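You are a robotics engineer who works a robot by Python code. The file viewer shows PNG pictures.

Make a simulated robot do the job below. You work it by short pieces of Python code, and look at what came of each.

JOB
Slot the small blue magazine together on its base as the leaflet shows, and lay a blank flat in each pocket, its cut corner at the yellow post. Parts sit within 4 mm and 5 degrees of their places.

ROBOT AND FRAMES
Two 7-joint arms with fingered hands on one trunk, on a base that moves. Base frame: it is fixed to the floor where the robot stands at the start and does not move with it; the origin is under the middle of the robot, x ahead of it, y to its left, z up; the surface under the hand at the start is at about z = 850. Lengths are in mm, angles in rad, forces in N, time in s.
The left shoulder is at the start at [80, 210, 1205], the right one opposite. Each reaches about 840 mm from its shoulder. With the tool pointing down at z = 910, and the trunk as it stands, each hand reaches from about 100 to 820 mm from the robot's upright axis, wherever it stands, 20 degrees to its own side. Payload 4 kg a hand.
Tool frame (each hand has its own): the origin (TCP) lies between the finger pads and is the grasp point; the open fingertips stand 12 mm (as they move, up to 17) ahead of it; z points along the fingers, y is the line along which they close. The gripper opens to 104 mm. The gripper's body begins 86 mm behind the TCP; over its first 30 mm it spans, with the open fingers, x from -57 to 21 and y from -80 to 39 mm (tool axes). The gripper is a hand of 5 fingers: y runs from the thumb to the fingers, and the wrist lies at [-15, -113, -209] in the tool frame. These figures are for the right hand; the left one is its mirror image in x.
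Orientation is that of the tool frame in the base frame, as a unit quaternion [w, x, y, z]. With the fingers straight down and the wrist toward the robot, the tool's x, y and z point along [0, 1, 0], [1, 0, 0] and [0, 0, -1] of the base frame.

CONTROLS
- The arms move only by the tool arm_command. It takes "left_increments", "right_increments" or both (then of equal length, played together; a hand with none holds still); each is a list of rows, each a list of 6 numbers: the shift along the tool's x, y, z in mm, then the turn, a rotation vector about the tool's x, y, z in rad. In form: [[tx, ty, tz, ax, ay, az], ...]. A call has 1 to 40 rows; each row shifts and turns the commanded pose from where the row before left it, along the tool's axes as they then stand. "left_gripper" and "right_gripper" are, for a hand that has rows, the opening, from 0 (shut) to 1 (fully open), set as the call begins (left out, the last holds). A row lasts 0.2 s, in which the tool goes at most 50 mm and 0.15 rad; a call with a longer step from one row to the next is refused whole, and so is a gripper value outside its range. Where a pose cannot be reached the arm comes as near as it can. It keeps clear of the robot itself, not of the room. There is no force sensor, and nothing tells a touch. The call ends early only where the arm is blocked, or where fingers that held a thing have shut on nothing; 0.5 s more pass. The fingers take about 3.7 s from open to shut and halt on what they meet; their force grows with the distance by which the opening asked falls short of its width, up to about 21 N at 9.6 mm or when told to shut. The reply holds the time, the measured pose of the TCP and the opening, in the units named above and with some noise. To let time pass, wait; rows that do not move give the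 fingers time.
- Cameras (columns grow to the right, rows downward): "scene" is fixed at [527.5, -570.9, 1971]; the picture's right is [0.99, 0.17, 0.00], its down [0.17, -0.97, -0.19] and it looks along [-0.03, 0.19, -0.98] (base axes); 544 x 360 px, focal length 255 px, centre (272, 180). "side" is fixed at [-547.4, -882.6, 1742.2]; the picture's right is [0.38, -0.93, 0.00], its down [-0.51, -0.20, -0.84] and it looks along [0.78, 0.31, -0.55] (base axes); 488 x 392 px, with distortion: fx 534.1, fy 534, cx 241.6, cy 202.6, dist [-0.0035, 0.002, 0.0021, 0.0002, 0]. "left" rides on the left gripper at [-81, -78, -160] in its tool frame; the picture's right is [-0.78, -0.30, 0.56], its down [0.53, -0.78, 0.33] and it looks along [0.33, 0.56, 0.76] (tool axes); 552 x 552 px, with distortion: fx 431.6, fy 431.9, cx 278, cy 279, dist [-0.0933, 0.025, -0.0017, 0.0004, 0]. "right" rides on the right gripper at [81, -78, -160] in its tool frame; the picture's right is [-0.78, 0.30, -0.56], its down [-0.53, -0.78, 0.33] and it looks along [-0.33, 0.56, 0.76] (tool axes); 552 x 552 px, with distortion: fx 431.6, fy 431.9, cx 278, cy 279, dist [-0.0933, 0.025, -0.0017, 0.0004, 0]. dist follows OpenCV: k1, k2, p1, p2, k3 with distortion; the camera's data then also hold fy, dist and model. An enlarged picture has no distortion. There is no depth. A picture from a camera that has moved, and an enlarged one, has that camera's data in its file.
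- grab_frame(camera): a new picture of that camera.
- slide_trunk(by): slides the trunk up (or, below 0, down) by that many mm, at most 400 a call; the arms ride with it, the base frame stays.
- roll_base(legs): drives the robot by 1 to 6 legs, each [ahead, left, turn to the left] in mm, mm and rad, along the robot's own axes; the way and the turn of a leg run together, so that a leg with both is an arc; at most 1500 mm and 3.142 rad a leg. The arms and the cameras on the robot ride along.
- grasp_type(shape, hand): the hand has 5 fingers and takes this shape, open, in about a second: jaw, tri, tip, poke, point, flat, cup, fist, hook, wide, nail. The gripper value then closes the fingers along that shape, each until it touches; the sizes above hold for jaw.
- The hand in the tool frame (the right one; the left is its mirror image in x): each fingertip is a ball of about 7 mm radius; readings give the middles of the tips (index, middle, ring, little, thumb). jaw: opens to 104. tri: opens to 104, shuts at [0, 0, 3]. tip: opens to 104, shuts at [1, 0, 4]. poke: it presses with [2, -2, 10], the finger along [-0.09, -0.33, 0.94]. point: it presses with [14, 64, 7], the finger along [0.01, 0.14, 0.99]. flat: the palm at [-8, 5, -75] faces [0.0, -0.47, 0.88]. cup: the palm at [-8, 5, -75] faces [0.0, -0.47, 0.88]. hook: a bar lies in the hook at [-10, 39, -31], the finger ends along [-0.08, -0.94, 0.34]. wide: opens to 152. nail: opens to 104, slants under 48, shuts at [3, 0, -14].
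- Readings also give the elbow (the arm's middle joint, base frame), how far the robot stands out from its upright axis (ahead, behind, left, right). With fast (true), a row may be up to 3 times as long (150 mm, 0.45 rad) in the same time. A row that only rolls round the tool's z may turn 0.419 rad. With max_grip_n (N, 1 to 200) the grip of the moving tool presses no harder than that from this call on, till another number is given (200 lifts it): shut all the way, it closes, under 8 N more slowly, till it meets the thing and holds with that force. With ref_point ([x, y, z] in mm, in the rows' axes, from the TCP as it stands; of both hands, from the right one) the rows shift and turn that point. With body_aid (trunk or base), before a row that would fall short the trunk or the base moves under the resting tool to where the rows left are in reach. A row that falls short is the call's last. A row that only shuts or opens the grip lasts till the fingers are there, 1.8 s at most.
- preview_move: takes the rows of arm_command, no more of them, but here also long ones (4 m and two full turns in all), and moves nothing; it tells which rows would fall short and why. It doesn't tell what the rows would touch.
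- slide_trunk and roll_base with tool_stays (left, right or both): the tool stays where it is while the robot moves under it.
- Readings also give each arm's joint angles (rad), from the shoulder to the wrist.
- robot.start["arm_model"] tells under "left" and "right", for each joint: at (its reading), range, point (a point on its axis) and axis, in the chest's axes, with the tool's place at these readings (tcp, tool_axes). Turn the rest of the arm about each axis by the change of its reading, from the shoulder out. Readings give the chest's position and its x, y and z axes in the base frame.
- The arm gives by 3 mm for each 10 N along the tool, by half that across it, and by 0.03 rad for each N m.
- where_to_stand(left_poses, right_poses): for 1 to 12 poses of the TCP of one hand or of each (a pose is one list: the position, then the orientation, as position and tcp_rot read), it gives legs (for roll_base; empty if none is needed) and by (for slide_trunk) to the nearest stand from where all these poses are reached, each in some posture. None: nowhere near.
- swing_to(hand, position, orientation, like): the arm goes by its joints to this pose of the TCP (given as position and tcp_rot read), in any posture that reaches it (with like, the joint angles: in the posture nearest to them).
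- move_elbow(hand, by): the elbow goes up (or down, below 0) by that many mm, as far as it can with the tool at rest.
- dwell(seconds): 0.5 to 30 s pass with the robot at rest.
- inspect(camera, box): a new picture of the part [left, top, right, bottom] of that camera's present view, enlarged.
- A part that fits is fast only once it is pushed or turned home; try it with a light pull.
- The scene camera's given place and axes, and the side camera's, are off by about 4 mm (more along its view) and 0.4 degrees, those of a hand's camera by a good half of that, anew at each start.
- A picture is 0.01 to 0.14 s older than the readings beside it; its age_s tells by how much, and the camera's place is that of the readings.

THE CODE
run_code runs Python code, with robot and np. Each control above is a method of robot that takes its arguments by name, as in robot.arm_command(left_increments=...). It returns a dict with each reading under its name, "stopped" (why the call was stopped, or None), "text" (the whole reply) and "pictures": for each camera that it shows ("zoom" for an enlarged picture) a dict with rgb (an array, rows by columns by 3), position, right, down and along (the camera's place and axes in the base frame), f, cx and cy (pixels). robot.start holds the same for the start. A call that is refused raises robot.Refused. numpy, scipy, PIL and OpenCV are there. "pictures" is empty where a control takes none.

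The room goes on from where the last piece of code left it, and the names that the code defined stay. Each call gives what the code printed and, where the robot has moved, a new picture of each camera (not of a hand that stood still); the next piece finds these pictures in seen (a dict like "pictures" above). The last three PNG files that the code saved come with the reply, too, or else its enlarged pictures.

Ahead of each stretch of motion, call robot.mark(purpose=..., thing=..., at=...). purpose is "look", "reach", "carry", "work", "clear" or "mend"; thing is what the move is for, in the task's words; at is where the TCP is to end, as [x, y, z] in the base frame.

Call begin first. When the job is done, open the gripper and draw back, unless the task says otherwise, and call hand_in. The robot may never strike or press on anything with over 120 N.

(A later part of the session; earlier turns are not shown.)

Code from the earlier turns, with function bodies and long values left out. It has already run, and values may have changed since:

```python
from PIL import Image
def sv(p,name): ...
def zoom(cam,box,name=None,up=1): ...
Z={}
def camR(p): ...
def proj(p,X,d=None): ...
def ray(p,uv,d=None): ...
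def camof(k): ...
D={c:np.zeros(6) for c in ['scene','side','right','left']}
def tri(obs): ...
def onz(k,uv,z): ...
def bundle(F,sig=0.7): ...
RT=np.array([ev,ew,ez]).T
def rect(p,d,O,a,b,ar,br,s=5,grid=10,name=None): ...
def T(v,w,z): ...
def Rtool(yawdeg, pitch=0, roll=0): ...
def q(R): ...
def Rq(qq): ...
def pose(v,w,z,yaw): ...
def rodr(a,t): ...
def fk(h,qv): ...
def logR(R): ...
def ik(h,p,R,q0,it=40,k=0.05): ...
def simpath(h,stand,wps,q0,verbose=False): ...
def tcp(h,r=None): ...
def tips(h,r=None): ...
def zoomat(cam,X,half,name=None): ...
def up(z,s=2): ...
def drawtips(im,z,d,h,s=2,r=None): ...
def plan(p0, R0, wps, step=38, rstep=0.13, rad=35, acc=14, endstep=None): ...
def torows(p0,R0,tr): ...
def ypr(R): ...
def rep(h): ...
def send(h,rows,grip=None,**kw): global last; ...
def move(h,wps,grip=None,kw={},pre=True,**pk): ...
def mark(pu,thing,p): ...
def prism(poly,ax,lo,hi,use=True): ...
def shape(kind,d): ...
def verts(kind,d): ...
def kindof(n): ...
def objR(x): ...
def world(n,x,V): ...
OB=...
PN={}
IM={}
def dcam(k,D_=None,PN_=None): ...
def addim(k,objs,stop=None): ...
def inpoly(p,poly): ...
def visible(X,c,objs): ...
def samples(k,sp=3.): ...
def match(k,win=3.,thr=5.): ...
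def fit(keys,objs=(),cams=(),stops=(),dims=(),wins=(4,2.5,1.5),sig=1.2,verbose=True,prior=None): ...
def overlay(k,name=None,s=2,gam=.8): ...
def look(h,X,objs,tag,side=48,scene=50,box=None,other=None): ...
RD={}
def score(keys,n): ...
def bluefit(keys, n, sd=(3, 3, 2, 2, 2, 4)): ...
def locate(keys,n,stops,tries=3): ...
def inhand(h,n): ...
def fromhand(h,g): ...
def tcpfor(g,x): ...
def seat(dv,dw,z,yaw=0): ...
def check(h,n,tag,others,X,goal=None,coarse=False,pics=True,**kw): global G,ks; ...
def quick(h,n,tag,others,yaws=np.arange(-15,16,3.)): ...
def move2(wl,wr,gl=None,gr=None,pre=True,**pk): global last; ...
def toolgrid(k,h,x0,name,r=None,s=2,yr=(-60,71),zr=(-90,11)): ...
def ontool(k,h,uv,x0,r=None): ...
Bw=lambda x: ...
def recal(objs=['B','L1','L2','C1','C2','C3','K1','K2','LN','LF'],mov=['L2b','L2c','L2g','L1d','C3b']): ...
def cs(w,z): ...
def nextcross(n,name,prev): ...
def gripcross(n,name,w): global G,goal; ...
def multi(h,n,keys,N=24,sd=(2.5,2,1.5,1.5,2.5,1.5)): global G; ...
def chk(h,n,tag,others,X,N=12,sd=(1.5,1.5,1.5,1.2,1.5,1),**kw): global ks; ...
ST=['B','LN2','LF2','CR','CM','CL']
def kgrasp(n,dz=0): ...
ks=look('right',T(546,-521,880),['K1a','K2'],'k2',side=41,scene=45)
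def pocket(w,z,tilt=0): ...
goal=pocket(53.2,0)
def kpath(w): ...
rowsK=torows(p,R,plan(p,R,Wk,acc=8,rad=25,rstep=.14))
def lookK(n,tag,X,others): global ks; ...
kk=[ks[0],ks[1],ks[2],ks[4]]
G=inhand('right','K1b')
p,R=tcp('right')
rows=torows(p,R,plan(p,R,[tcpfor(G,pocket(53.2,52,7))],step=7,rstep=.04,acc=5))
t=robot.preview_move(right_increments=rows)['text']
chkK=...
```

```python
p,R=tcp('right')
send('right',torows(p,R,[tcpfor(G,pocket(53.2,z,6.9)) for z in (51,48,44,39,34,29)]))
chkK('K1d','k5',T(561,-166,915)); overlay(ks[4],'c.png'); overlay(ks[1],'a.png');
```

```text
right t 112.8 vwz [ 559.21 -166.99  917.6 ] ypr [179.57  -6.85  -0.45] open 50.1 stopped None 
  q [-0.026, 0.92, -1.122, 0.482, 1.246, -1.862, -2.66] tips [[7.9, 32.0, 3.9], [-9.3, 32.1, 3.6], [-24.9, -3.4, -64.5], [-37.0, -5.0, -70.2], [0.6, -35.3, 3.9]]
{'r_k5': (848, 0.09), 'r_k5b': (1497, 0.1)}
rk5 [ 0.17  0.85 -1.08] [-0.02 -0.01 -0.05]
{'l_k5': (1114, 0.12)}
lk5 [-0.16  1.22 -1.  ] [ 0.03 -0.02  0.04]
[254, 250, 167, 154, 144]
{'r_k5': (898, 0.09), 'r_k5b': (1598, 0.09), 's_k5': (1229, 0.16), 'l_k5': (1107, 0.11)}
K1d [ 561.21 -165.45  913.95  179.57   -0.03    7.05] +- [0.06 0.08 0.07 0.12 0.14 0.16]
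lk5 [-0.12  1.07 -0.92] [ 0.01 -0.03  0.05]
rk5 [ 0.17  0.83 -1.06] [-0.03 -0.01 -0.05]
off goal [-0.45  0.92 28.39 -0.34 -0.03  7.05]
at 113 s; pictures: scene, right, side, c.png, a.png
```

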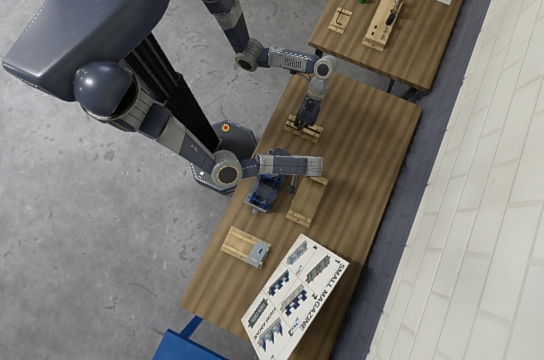

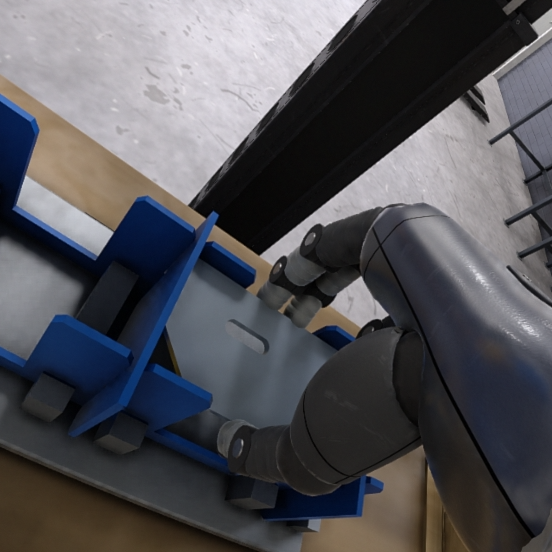

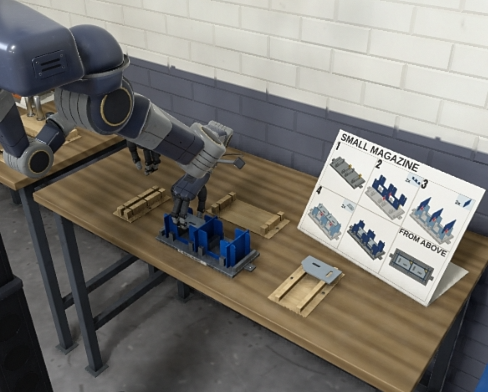

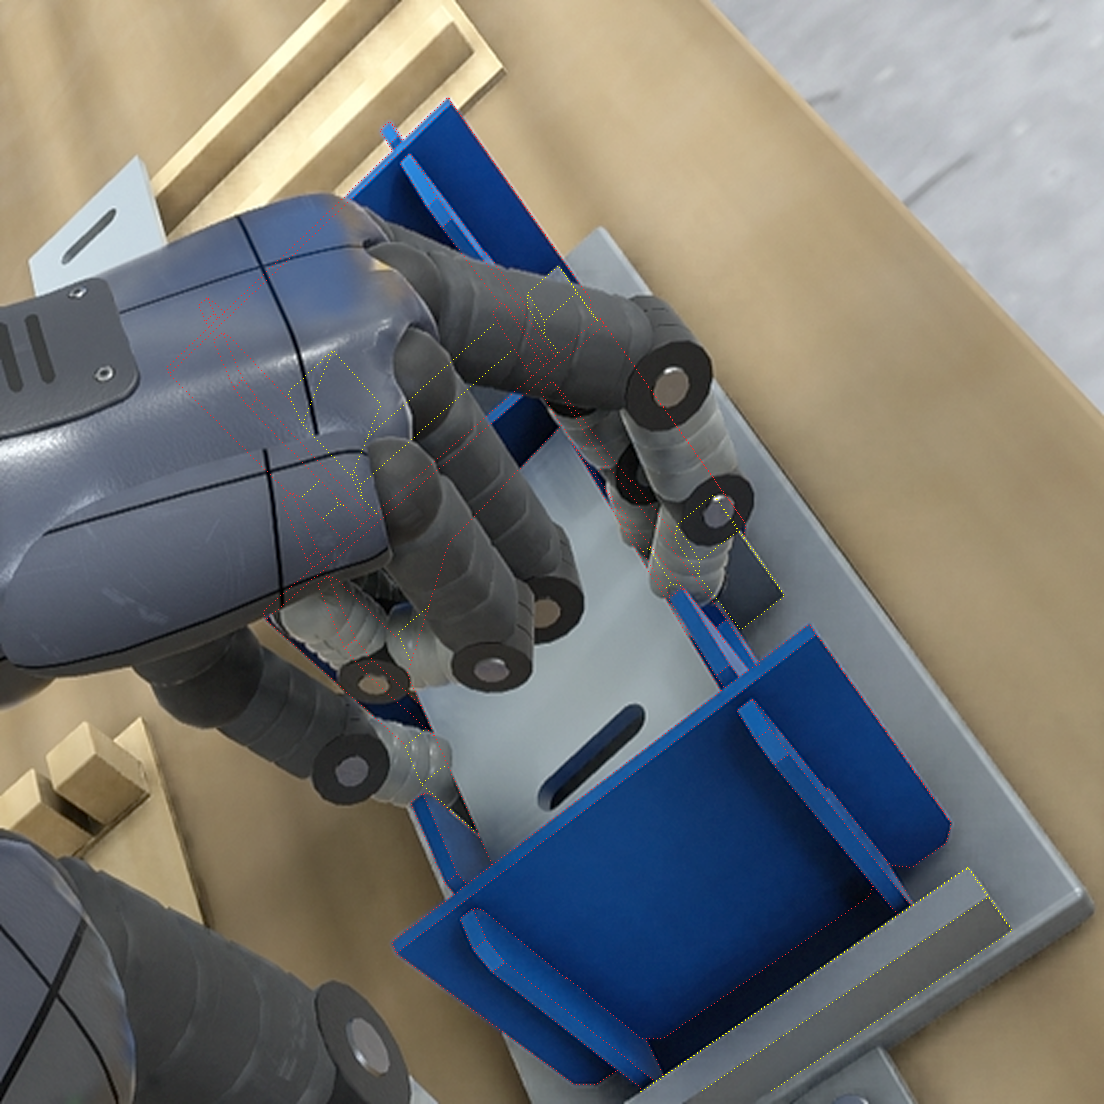

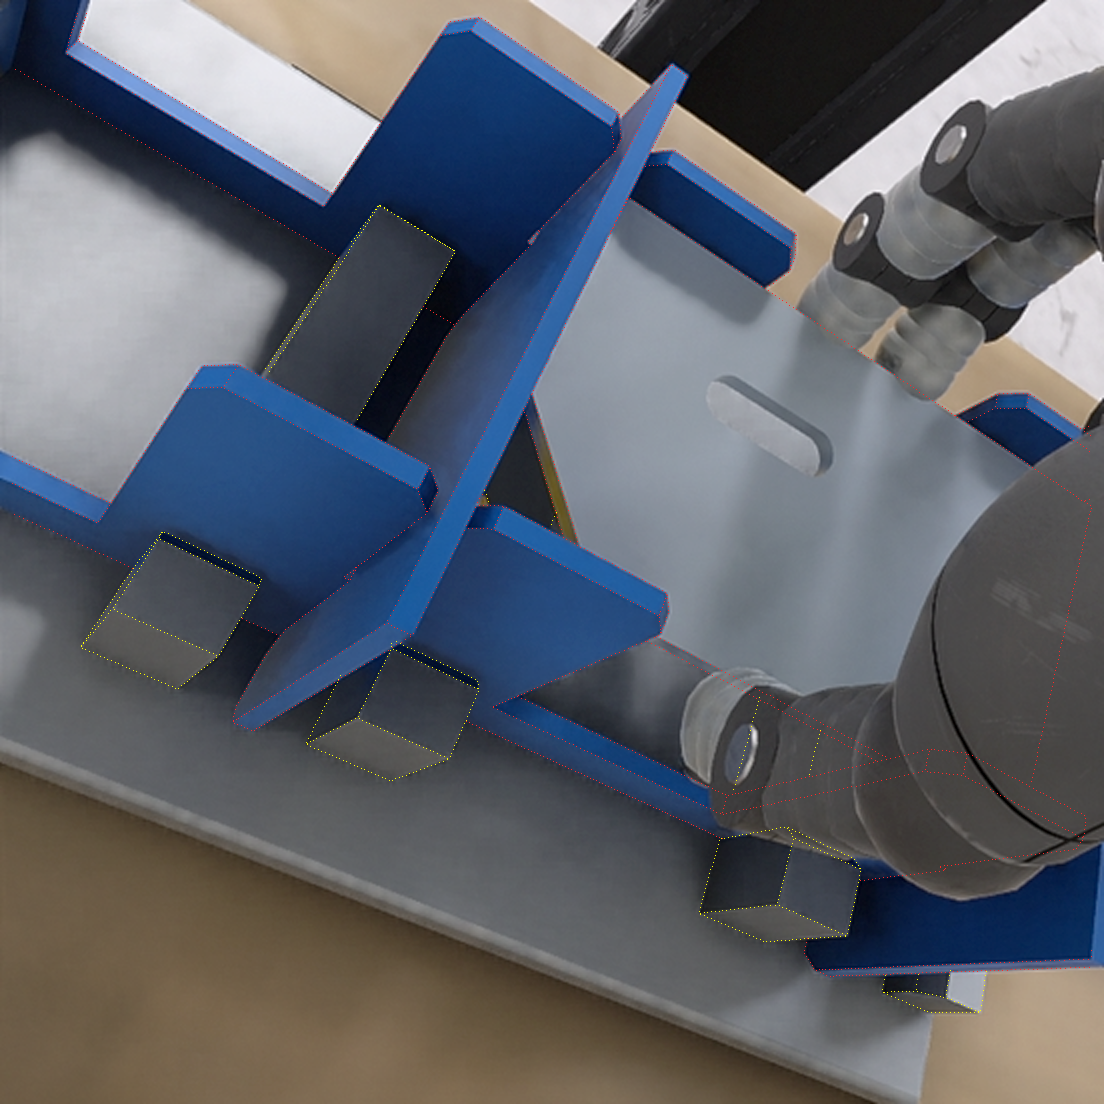

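```python
p,R=tcp('right')
rows=torows(p,R,[tcpfor(G,pocket(53.2,z,6.7)) for z in (25,20,14,9,5.5,3.2)])
t=robot.preview_move(right_increments=rows)['text']; print(t)
assert t.startswith('every row')
send('right',rows)
chkK('K1e','k6',T(561,-166,900)); overlay(ks[4],'c.png'); overlay(ks[2],'a.png');
```

```text
every row is in reach
right fingertips at the last pose, as now bent (base frame): [[463.0, -308.0, 893.0], [468.0, -292.0, 893.0], [514.0, -288.0, 957.0], [519.0, -277.0, 962.0], [530.0, -318.0, 886.0]]
right t 114.4 vwz [ 560.88 -166.64  892.2 ] ypr [-179.86   -6.92   -0.39] open 50.7 stopped None 
  q [-0.124, 0.932, -1.108, 0.295, 1.248, -1.792, -2.766] tips [[8.6, 31.8, 4.0], [-8.7, 32.0, 3.1], [-24.9, -3.4, -64.5], [-37.0, -5.0, -70.2], [1.7, -33.6, 3.5]]
{'r_k6': (984, 0.1), 'r_k6b': (1445, 0.1)}
rk6 [ 1.6   1.42 -0.89] [-0.02 -0.1   0.01]
{'l_k6': (1258, 0.11)}
lk6 [ 0.01  1.15 -1.04] [ 0.02 -0.06  0.05]
[140, 140, 139, 138, 132]
{'r_k6': (998, 0.1), 'r_k6b': (1479, 0.11), 's_k6': (1344, 0.1), 'l_k6': (1243, 0.11)}
K1e [ 561.76 -166.07  888.81  179.41    0.55    7.46] +- [0.07 0.44 0.1  0.23 0.34 0.23]
lk6 [ 0.    1.09 -0.97] [ 0.02 -0.05  0.05]
rk6 [ 1.52  1.39 -0.9 ] [-0.02 -0.08 -0.  ]
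off goal [ 0.1   0.31  3.25 -0.51  0.55  7.46]
at 114 s; pictures: scene, right, side, c.png, a.png
```

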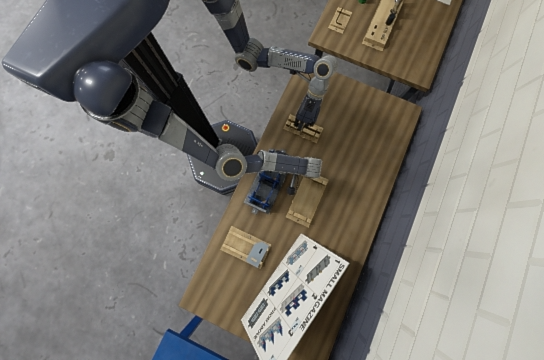

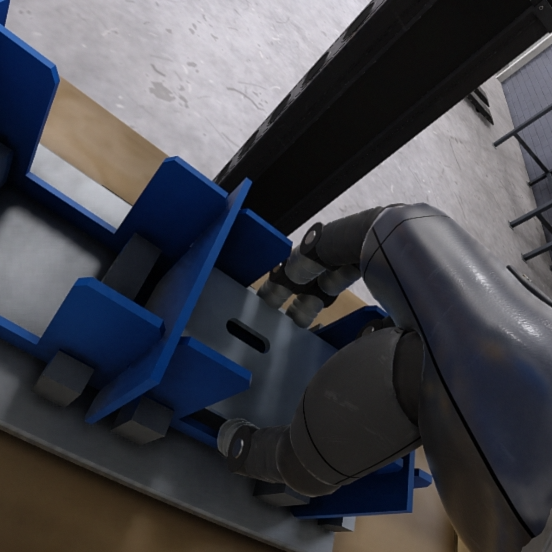

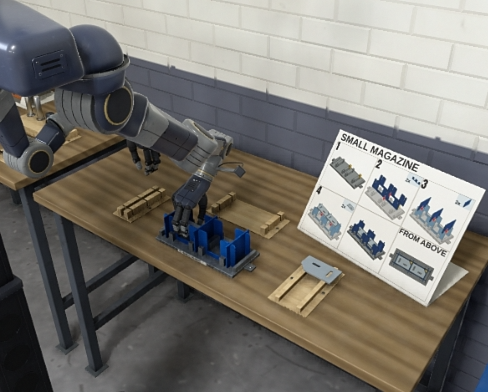

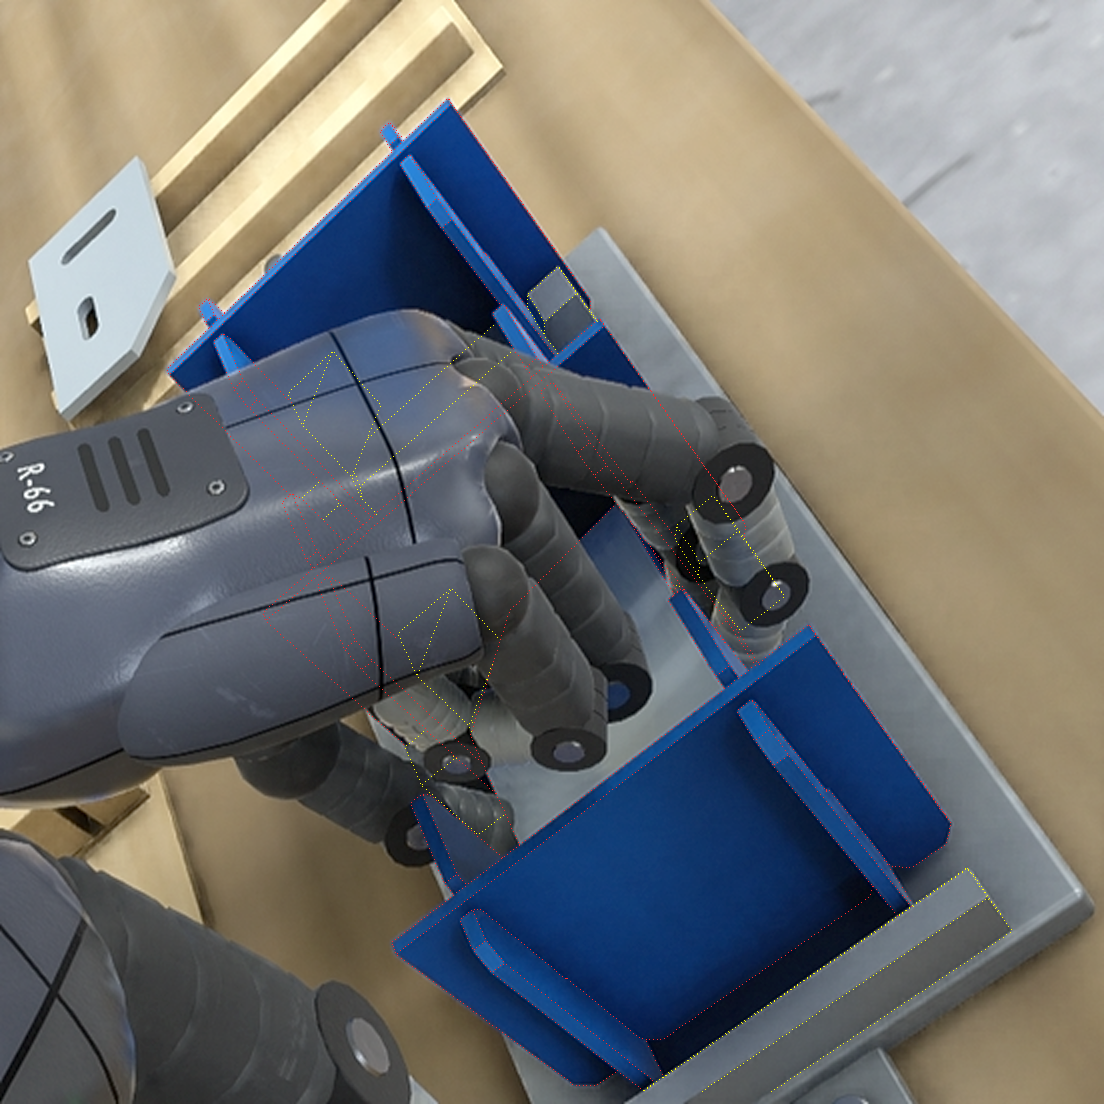

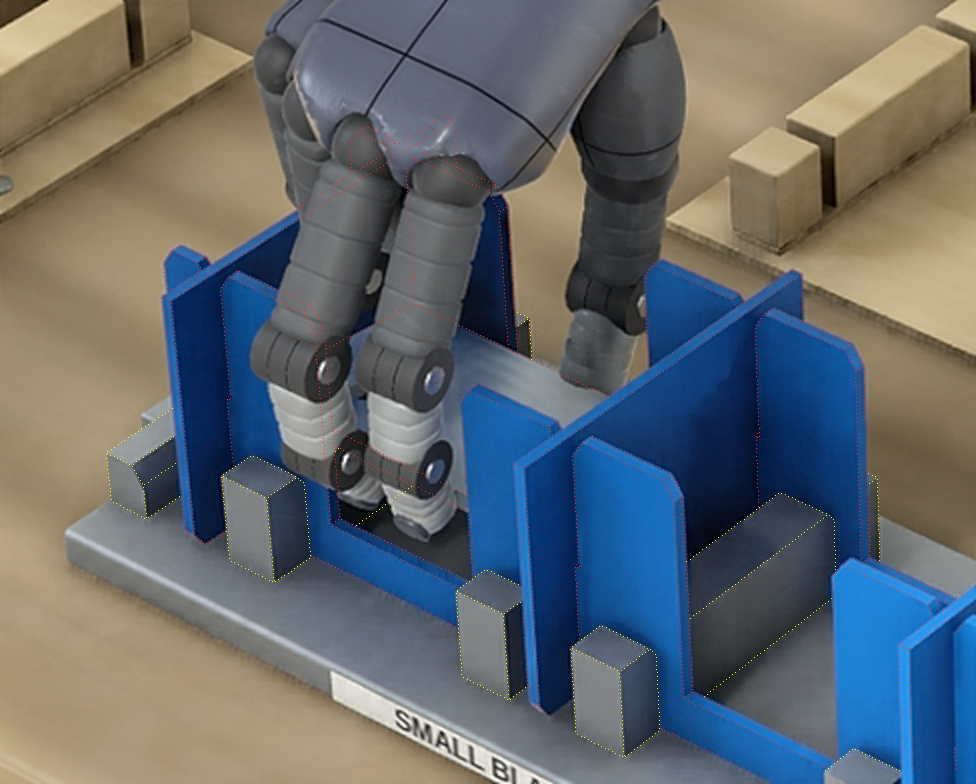

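```python
p,R=tcp('right'); mark('clear','first blank',p+[0,0,75])
send('right',[[0]*6],grip=0.63)
ks=look('right',T(561,-166,900),ST+['KL'],'k7',side=41,scene=0)
Z['l_k7']=zoom('left',[170,0,430,260]); addim('l_k7',ST+['KL'],'lk7'); ks.append('l_k7'); PN['lk7']=PN['lk6'].copy(); PN['rk7']=PN['rk6'].copy()
OB['KL']=goal.copy()
fit(ks,['KL','LN2','LF2'],stops=['rk7','lk7'],wins=(5,3,1.5)); print(OB['KL']-goal)
overlay(ks[1],'a.png'); overlay(ks[2],'b.png'); overlay(ks[3],'c.png');
```

```text
right t 115.9 vwz [ 560.84 -166.86  892.2 ] ypr [-179.86   -6.92   -0.39] open 65.8 stopped None 
  q [-0.122, 0.932, -1.108, 0.297, 1.246, -1.794, -2.766] tips [[10.1, 40.0, 3.8], [-8.2, 38.7, 3.8], [-25.0, -8.5, -56.1], [-37.1, -8.5, -62.1], [0.0, -40.9, 3.4]]
{'r_k7': (1045, 0.09), 'r_k7b': (1537, 0.1), 's_k7': (1335, 0.1), 'l_k7': (1274, 0.12)}
KL [ 561.39 -165.44  885.57  179.78   -0.15   -0.15] +- [0.05 0.37 0.08 0.2  0.26 0.13]
LN2 [ 530.7  -219.54  859.47   -0.02    0.04    0.  ] +- [0.04 0.04 0.04 0.02 0.03 0.05]
LF2 [ 592.45 -220.04  859.51   -0.05    0.02   -0.01] +- [0.04 0.04 0.06 0.02 0.04 0.04]
rk7 [ 1.46  1.45 -0.85] [ 0.   -0.06 -0.01]
lk7 [ 0.03  1.08 -0.99] [ 0.02 -0.06  0.05]
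[-0.27  0.94  0.02 -0.13 -0.15 -0.15]
at 116 s; pictures: scene, right, side, a.png, b.png, c.png
```

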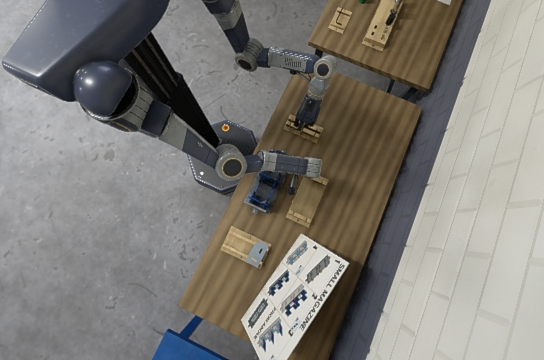

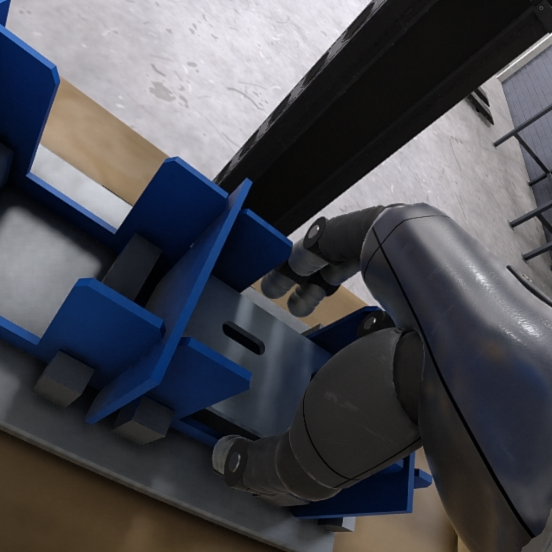

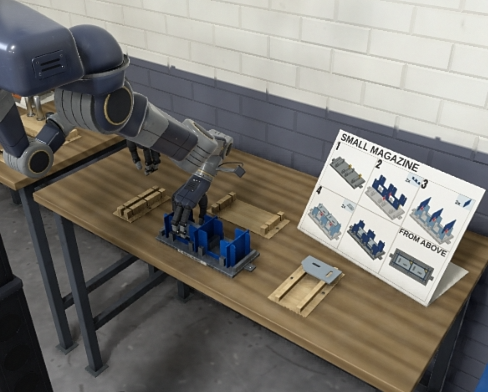

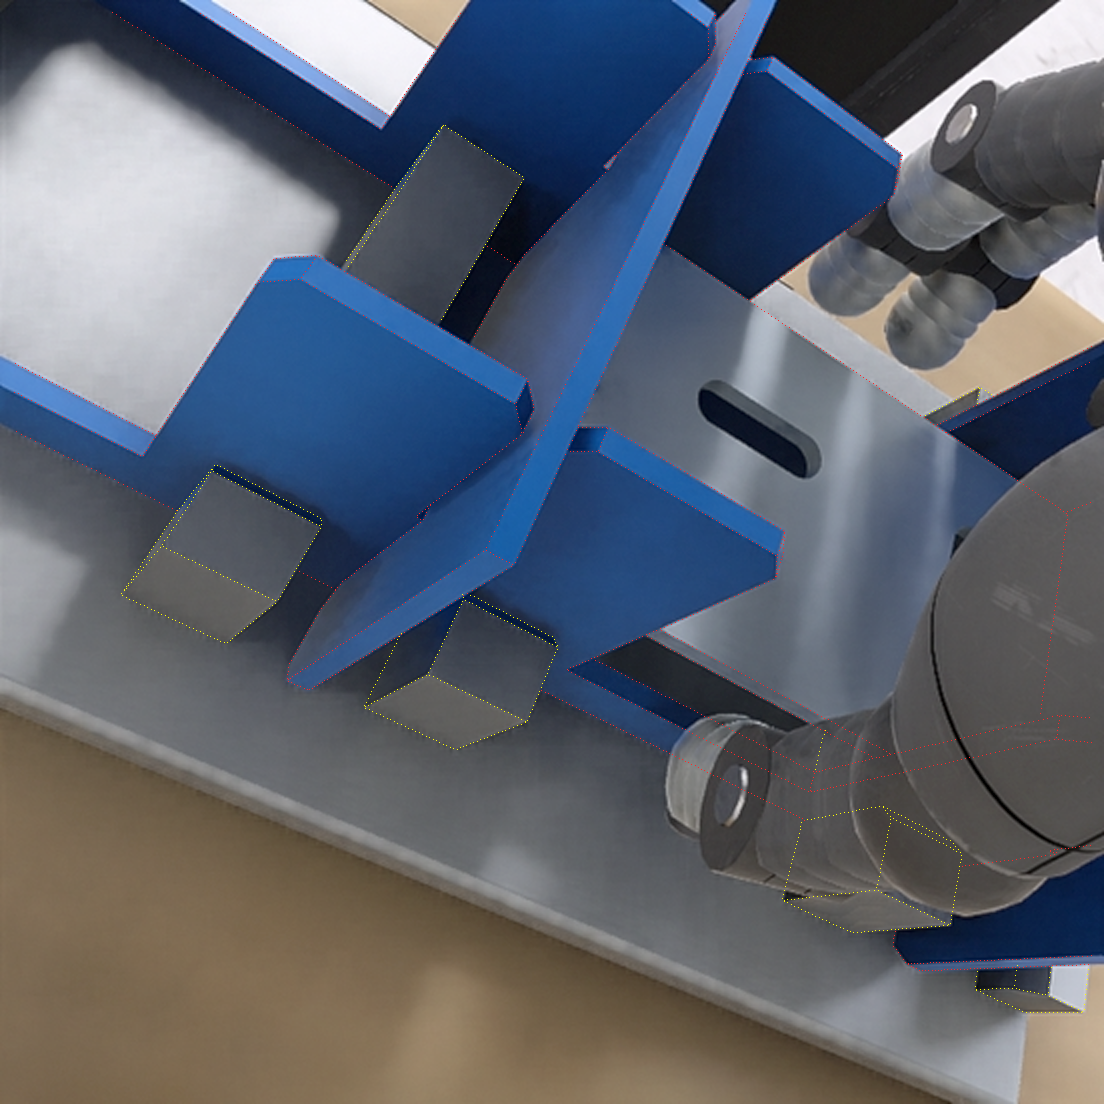

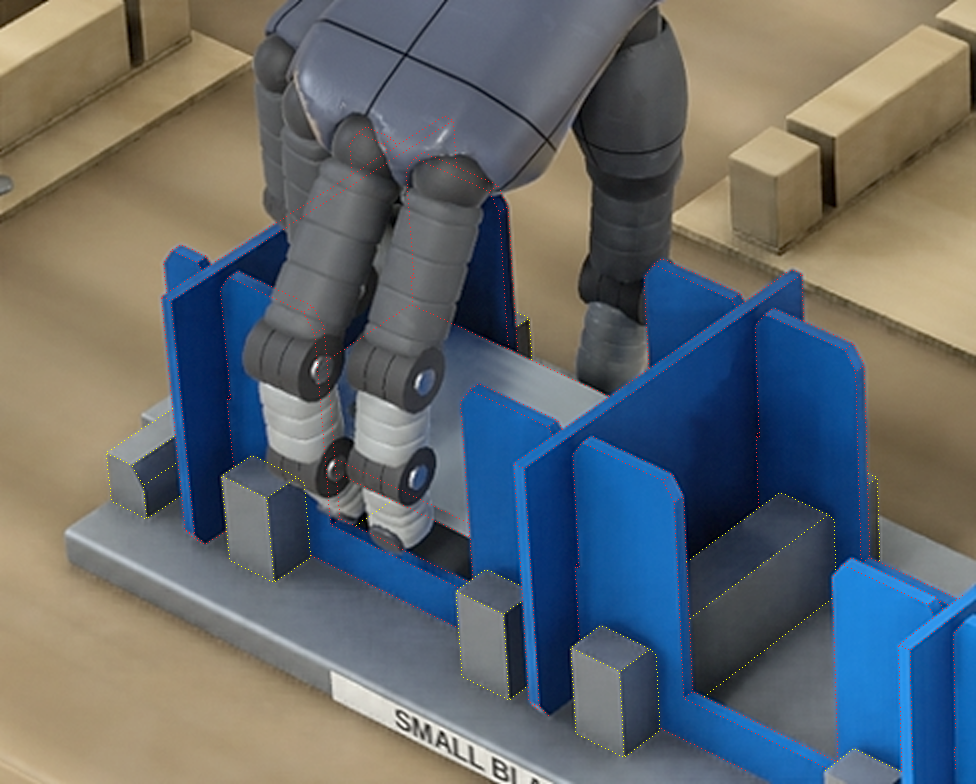

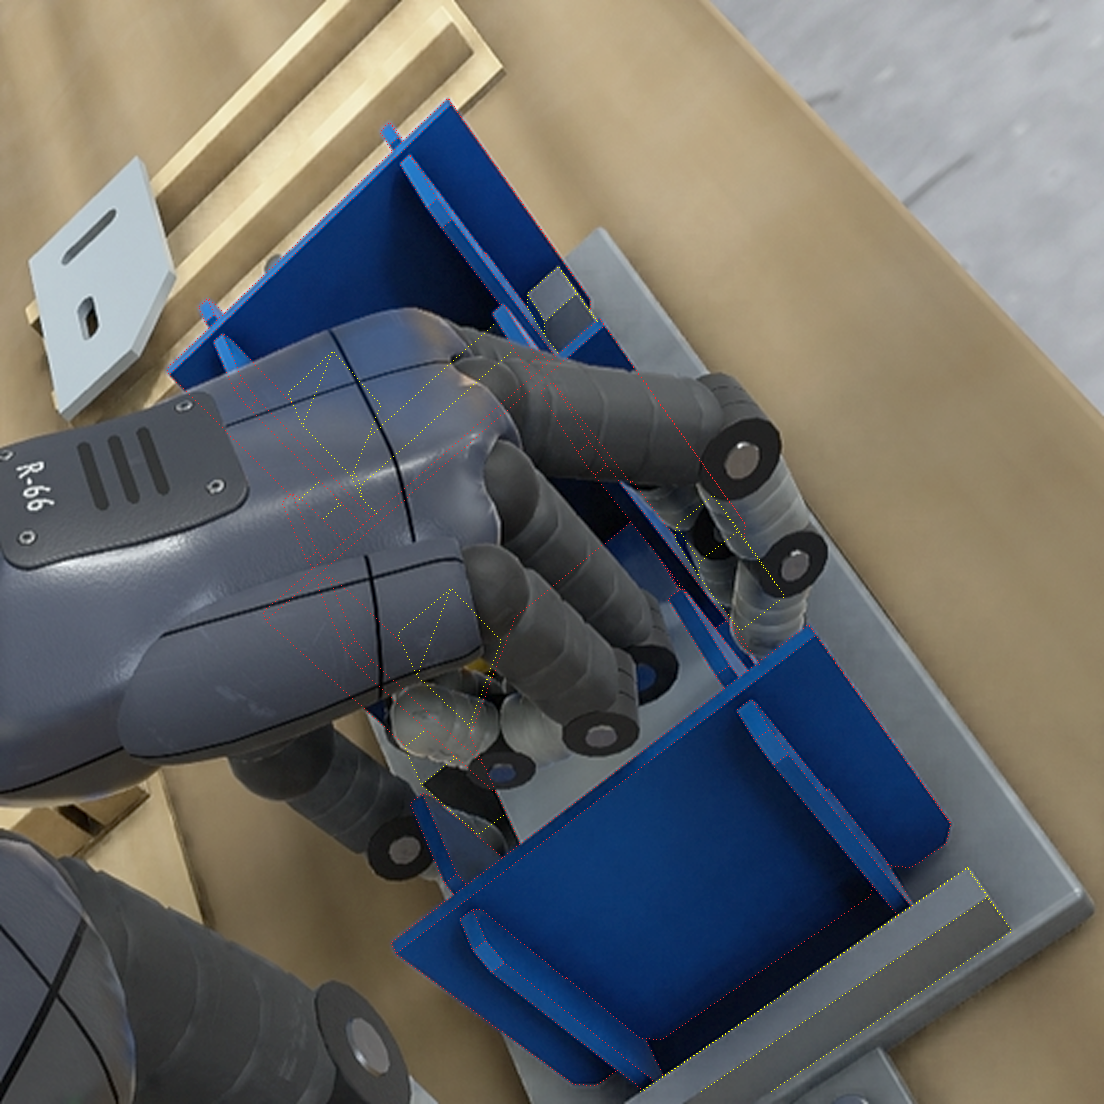

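```python
p,R=tcp('right'); pg,Rg=kgrasp('K2',14)
pl=np.r_[p[:2],968]; pe=np.r_[pg[:2],962]
W=[(p+[0,0,25],R),(pl,Rtool(180)),((pl+pe)/2,Rtool(88)),(pe,Rg),(pg,Rg)]
rows=torows(p,R,plan(p,R,W,acc=8,rad=18,rstep=.14))
t=robot.preview_move(right_increments=rows)['text']; print(len(rows),t)
assert t.startswith('every row')
mark('reach','second blank',kgrasp('K2')[0])
send('right',rows,grip=0.7)
ks=look('right',T(646,-521,880),['K2'],'k8',side=41,scene=45)
fit(ks[:2],[],stops=['rk8'],wins=(7,4,2,1.5))
print('want',pg@RT)
Image.fromarray(drawtips(overlay(ks[1]),Z[ks[1]],D['right'],'right')).save('a.png')
Z['sc_m2']=zoomat('scene',T(560,-221,900),50); addim('sc_m2',ST+['KL']); overlay('sc_m2','b.png');
```

```text
32 every row is in reach
right fingertips at the last pose, as now bent (base frame): [[528.0, -675.0, 881.0], [521.0, -691.0, 881.0], [471.0, -692.0, 941.0], [467.0, -703.0, 947.0], [448.0, -657.0, 882.0]]
right t 123.6 vwz [ 644.49 -518.95  885.2 ] ypr [-4.13 -0.03 -0.16] open 72.4 stopped None 
  q [1.073, 0.417, -0.681, 1.077, 0.588, -0.833, -0.555] tips [[9.0, 43.9, 4.4], [-8.0, 42.6, 4.0], [-23.9, -7.1, -56.9], [-37.1, -8.5, -62.1], [-0.4, -43.8, 3.0]]
{'r_k8': (93, 0.08), 'r_k8b': (239, 0.08)}
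rk8 [ 0.37 -0.51  0.32] [0.05 0.05 0.05]
want [ 646.72 -518.4   885.65]
at 124 s; pictures: scene, right, side, a.png, b.png
```

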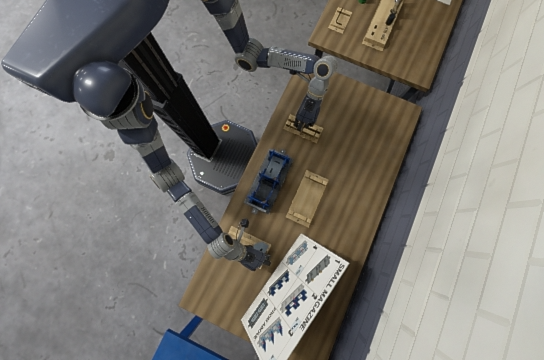

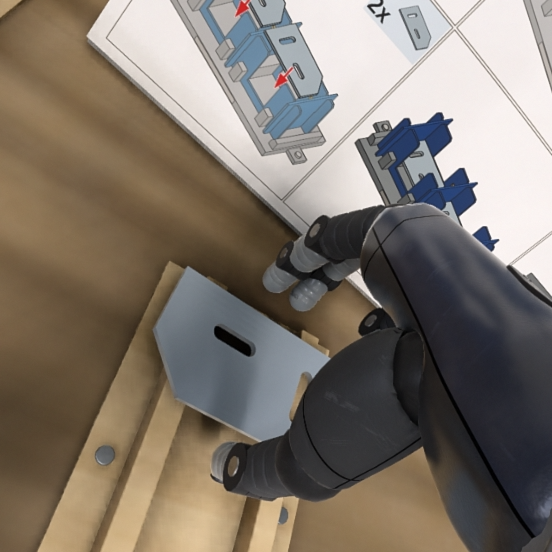

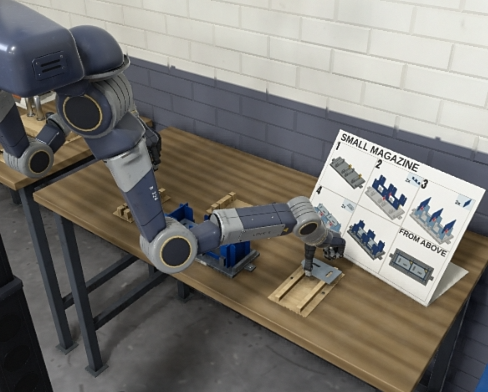

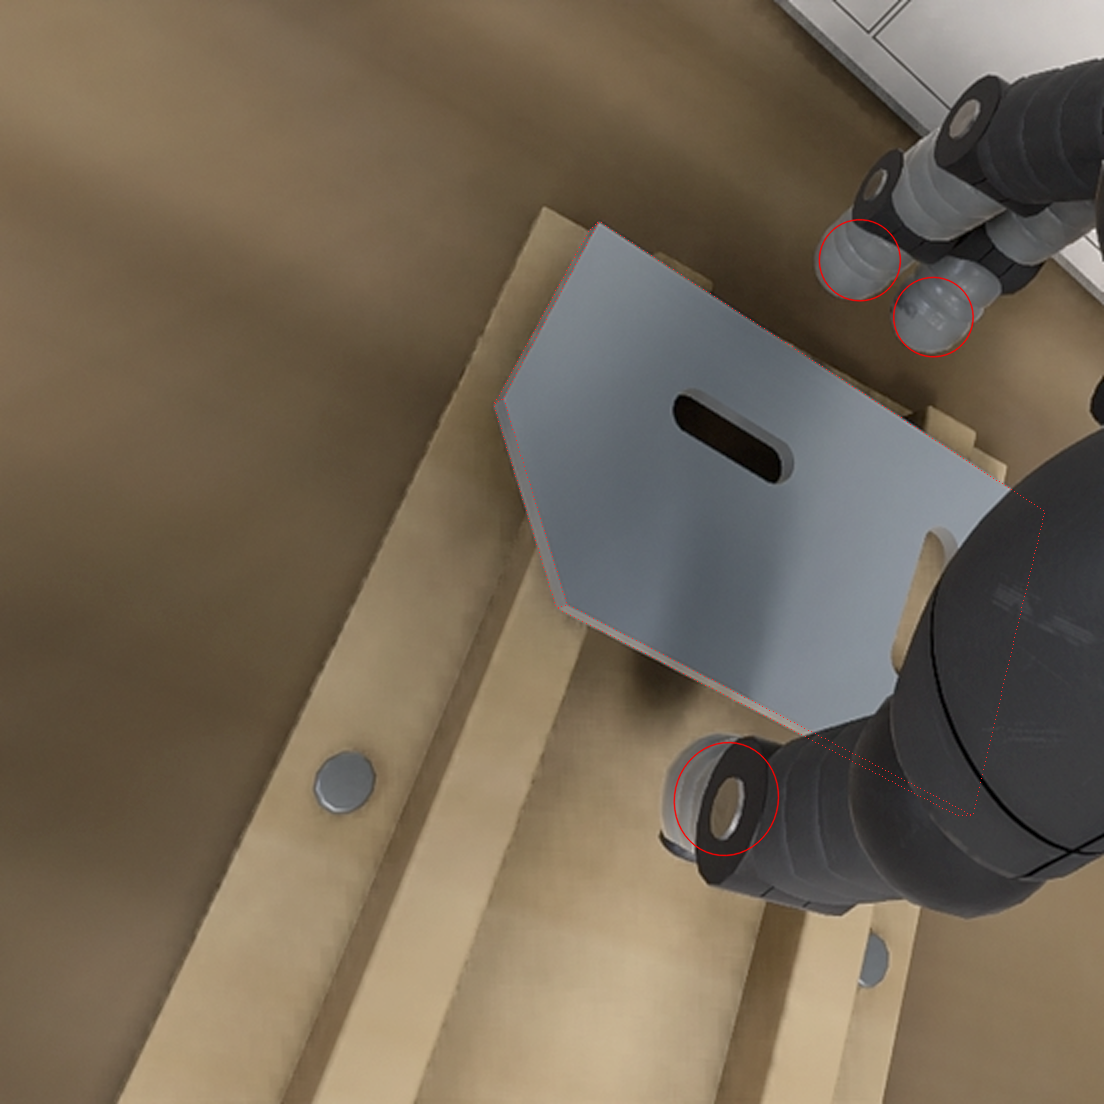

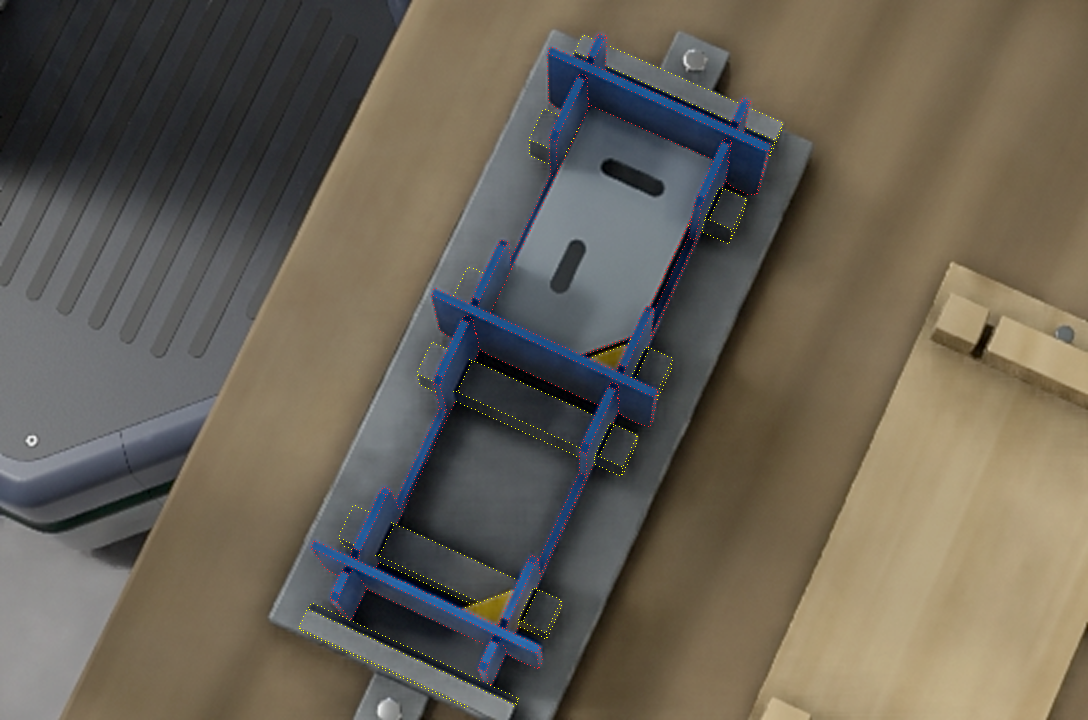

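```python
move('right',[kgrasp('K2',0.2)],step=8,acc=6,pre=False)
p,R=tcp('right'); tg=kgrasp('K2',0.2); print('err',(p-tg[0])@RT)
rows=torows(p,R,[tg]) if np.linalg.norm(p-tg[0])>1.3 else []
send('right',rows+[[0]*6]*(5 if rows else 1),grip=0,max_grip_n=9)
OB['K2a']=OB['K2'].copy()
ks=look('right',T(646,-521,880),['K2a'],'k9',side=41,scene=0)
fit(ks,['K2a'],stops=['rk9'],wins=(7,4,2,1.5)); G=inhand('right','K2a'); print(G[0])
overlay(ks[1],'a.png'); overlay(ks[2],'b.png');
```

```text
right t 124.5 vwz [ 649.26 -519.31  872.6 ] ypr [-4.13  0.07 -0.09] open 72.4 stopped None 
  q [1.049, 0.433, -0.677, 1.014, 0.611, -0.785, -0.572] tips [[9.0, 43.9, 4.4], [-8.0, 42.6, 4.0], [-23.9, -7.1, -56.9], [-37.1, -8.5, -62.1], [-0.4, -43.8, 3.0]]
err [ 2.54 -0.91  0.75]
right t 126.2 vwz [ 646.31 -517.63  871.9 ] ypr [-4.13 -0.01  0.41] open 50.0 stopped None 
  q [1.058, 0.424, -0.675, 1.021, 0.62, -0.792, -0.583] tips [[7.7, 32.5, 3.9], [-8.0, 32.7, 4.0], [-24.9, -6.6, -60.7], [-36.0, -7.9, -66.2], [0.2, -33.4, 2.8]]
{'r_k9': (98, 0.08), 'r_k9b': (182, 0.2), 's_k9': (224, 0.14)}
K2a [ 647.42 -518.9   865.47   -4.06    0.05    0.1 ] +- [0.33 0.18 0.3  0.14 0.18 0.14]
rk9 [ 0.37 -0.94 -0.49] [ 0.14  0.07 -0.  ]
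[-1.23  1.2   6.42]
at 126 s; pictures: scene, right, side, a.png, b.png
```

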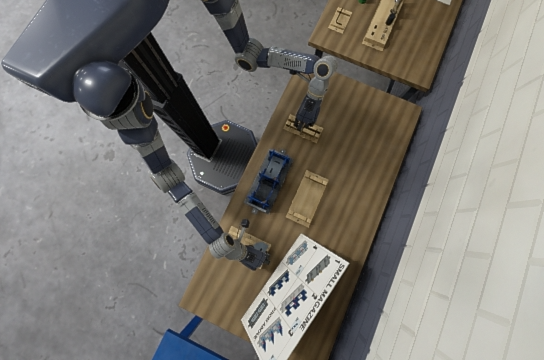

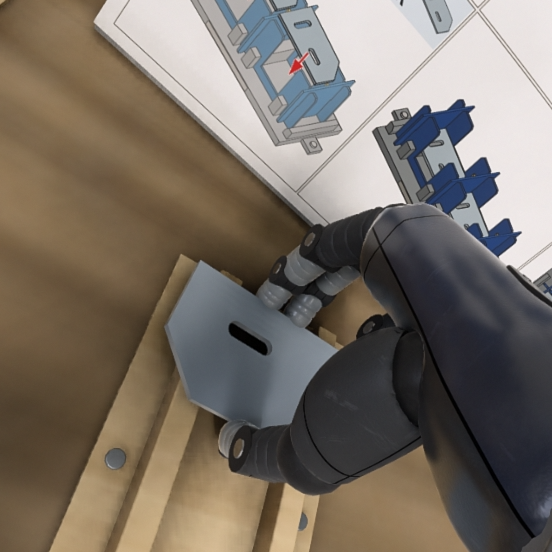

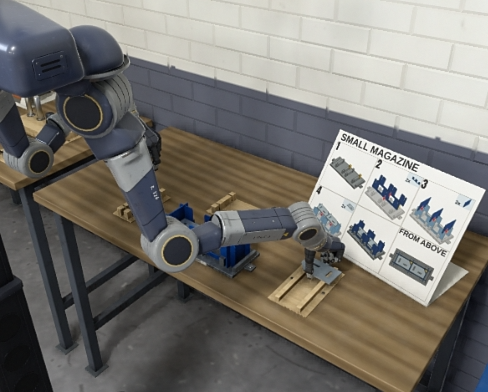

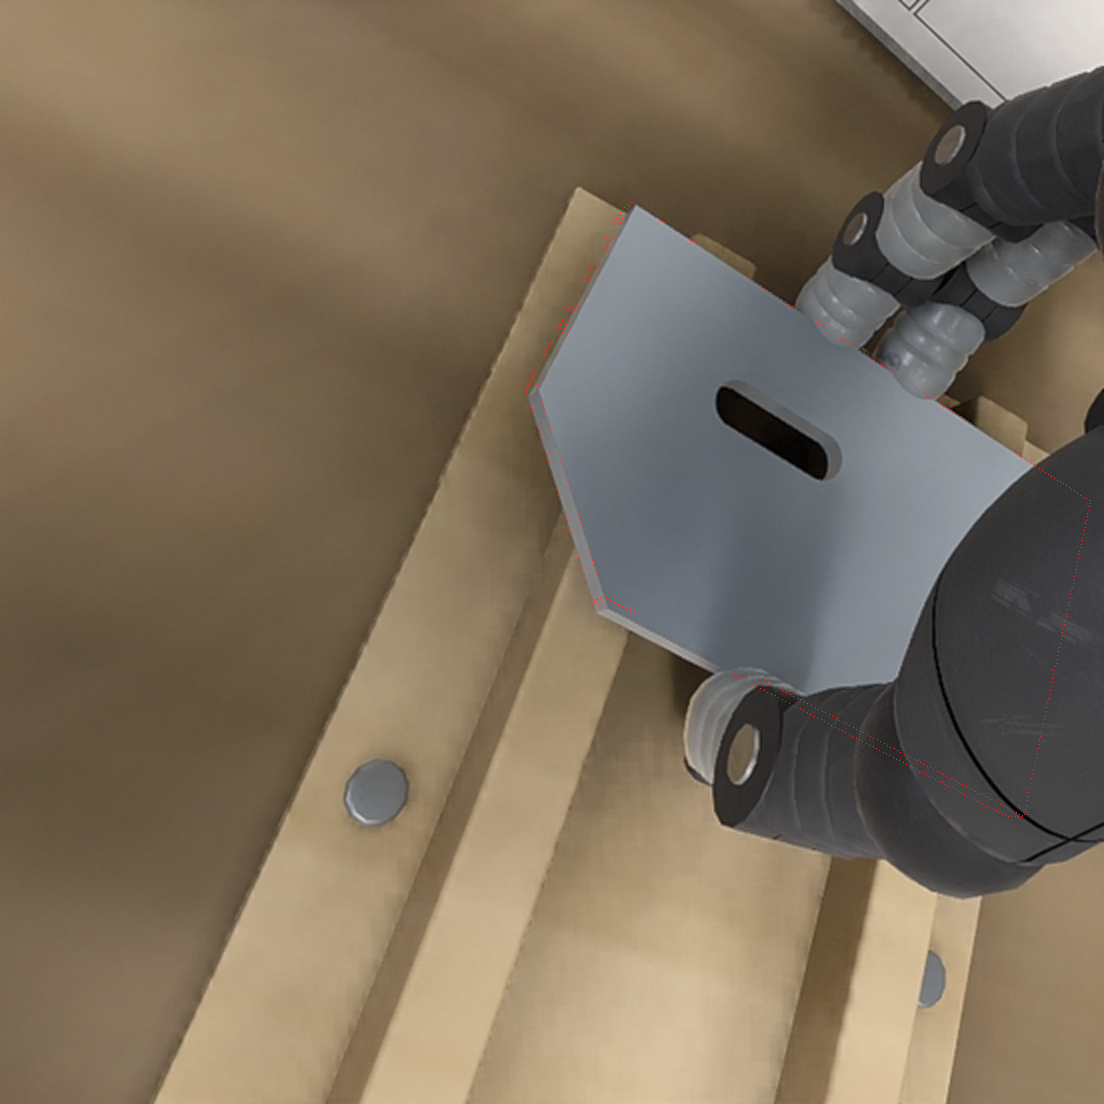

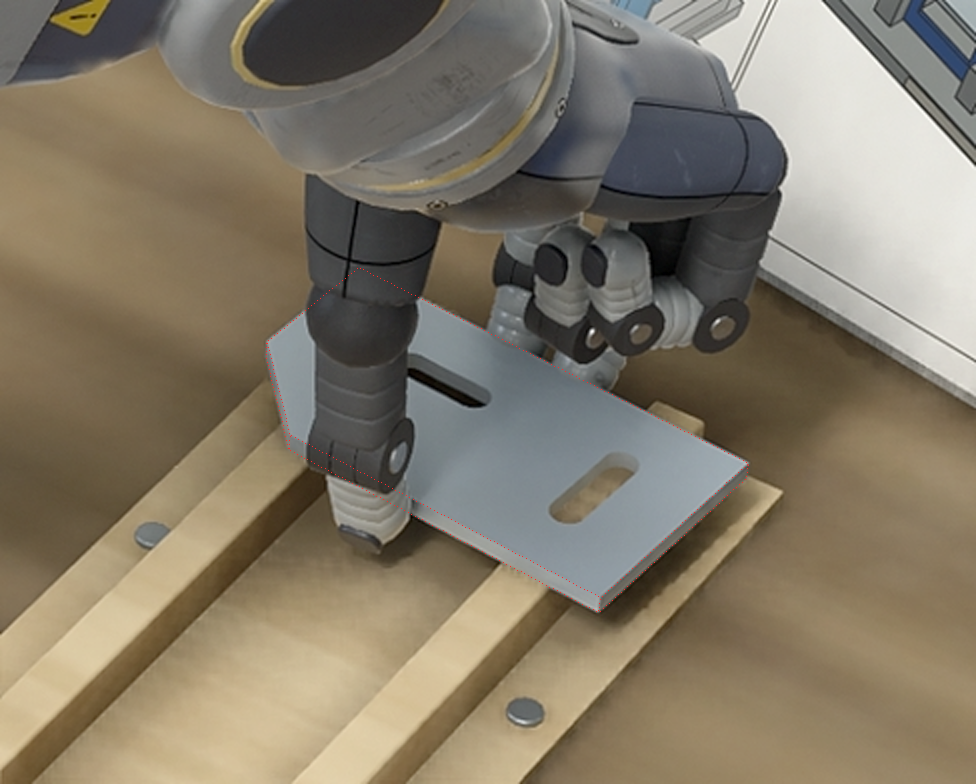

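```python
p3,R3=tcp('right',RD['k3']); G=(np.array([-3.3,-1.84,4.26]),R3.T@objR(OB['K1b']))
fit(['sc_m2'],['CR','CM'],wins=(2,1.5))
WP=-53.25
goal=pocket(WP,0)
Wk=kpath(WP); Wk[-1]=tcpfor(G,pocket(WP,55,7))
p,R=tcp('right'); rowsK=torows(p,R,plan(p,R,Wk,acc=8,rad=20,rstep=.14))
print(len(rowsK),robot.preview_move(right_increments=rowsK+torows(*Wk[-1],[tcpfor(G,pocket(WP,z,7)) for z in (30,3)]))['text'])
```

```text
{'sc_m2': (665, 0.17)}
CR [ 561.8  -326.32  860.09  -90.34    0.07    0.08] +- [2.26 0.45 4.94 0.45 0.24 4.31]
CM [ 561.21 -218.77  859.16  -90.31    0.63    0.27] +- [2.01 3.05 4.85 0.57 2.55 2.57]
32 every row is in reach
right fingertips at the last pose, as now bent (base frame): [[433.0, -412.0, 891.0], [438.0, -397.0, 891.0], [487.0, -393.0, 951.0], [491.0, -383.0, 956.0], [499.0, -422.0, 885.0]]
at 126 s; pictures: scene, side
```

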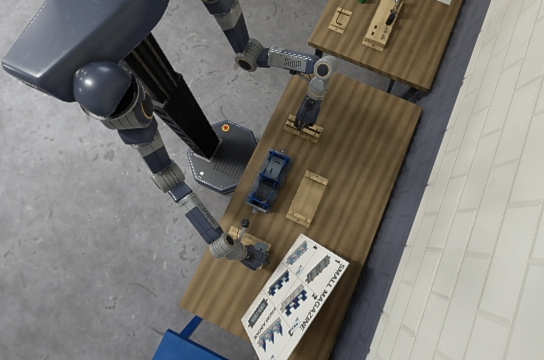

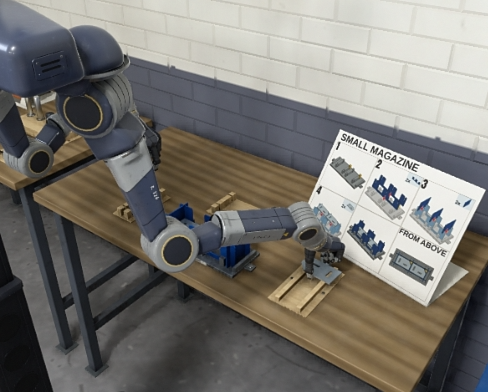

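```python
OB['CR']=np.array([561.66,-326.3,859.4,-90.4,0,0]); OB['CM']=np.array([561.53,-219.3,859.36,-90.41,0.12,0])
ST=['B','LN2','LF2','CR','CM','CL','KL']
mark('carry','second blank',tcpfor(G,goal)[0])
send('right',rowsK)
chkK('K2b','k10',T(561,-272,925),N=9)
fit(kk,['K2b','CR','CM'],stops=['rk10','lk10'],wins=(2,1.5)); G=inhand('right','K2b'); print(G[0],OB['K2b']-goal)
overlay(ks[1],'a.png'); overlay(ks[2],'b.png'); overlay(ks[4],'c.png');
```

```text
right t 133.1 vwz [ 557.99 -275.02  942.4 ] ypr [179.97  -6.51  -0.35] open 50.0 stopped None 
  q [0.384, 0.993, -1.504, 0.771, 1.433, -1.894, -2.695] tips [[8.6, 32.4, 4.4], [-8.0, 32.7, 4.0], [-25.0, -3.5, -65.7], [-36.8, -5.0, -71.0], [0.2, -33.4, 2.8]]
{'r_k10': (868, 0.13), 'r_k10b': (1205, 0.11)}
rk10 [ 0.28  1.71 -0.25] [-0.14  0.07 -0.03]
{'l_k10': (1588, 0.11)}
lk10 [-0.97  0.53 -0.83] [-0.01 -0.05 -0.05]
[468, 468, 468, 468, 468, 468, 468, 408, 285]
{'r_k10': (966, 0.12), 'r_k10b': (1443, 0.11), 's_k10': (1610, 0.13), 'l_k10': (1658, 0.11)}
K2b [ 559.28 -272.58  939.42  180.29   -1.19    6.01] +- [0.04 0.05 0.05 0.08 0.07 0.1 ]
lk10 [-0.79  0.51 -0.78] [-0.01 -0.08 -0.04]
rk10 [ 0.33  1.69 -0.27] [-0.14  0.06 -0.02]
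off goal [-2.21  0.24 53.86  0.37 -1.19  6.01]
{'r_k10': (973, 0.12), 'r_k10b': (1482, 0.11), 's_k10': (1634, 0.11), 'l_k10': (1646, 0.11)}
K2b [ 559.28 -272.51  939.44  180.27   -1.17    6.02] +- [0.04 0.06 0.05 0.08 0.07 0.1 ]
CR [ 561.72 -326.15  859.36  -90.44    0.04   -0.07] +- [0.09 0.06 0.09 0.04 0.06 0.1 ]
CM [ 561.55 -219.29  859.41  -90.43    0.09   -0.02] +- [0.07 0.14 0.06 0.09 0.14 0.08]
rk10 [ 0.49  1.77 -0.29] [-0.13  0.04 -0.  ]
lk10 [-0.77  0.49 -0.79] [-0.01 -0.08 -0.04]
[-2.49 -1.62  2.81] [-2.22  0.32 53.88  0.36 -1.17  6.02]
at 133 s; pictures: scene, right, side, a.png, b.png, c.png
```

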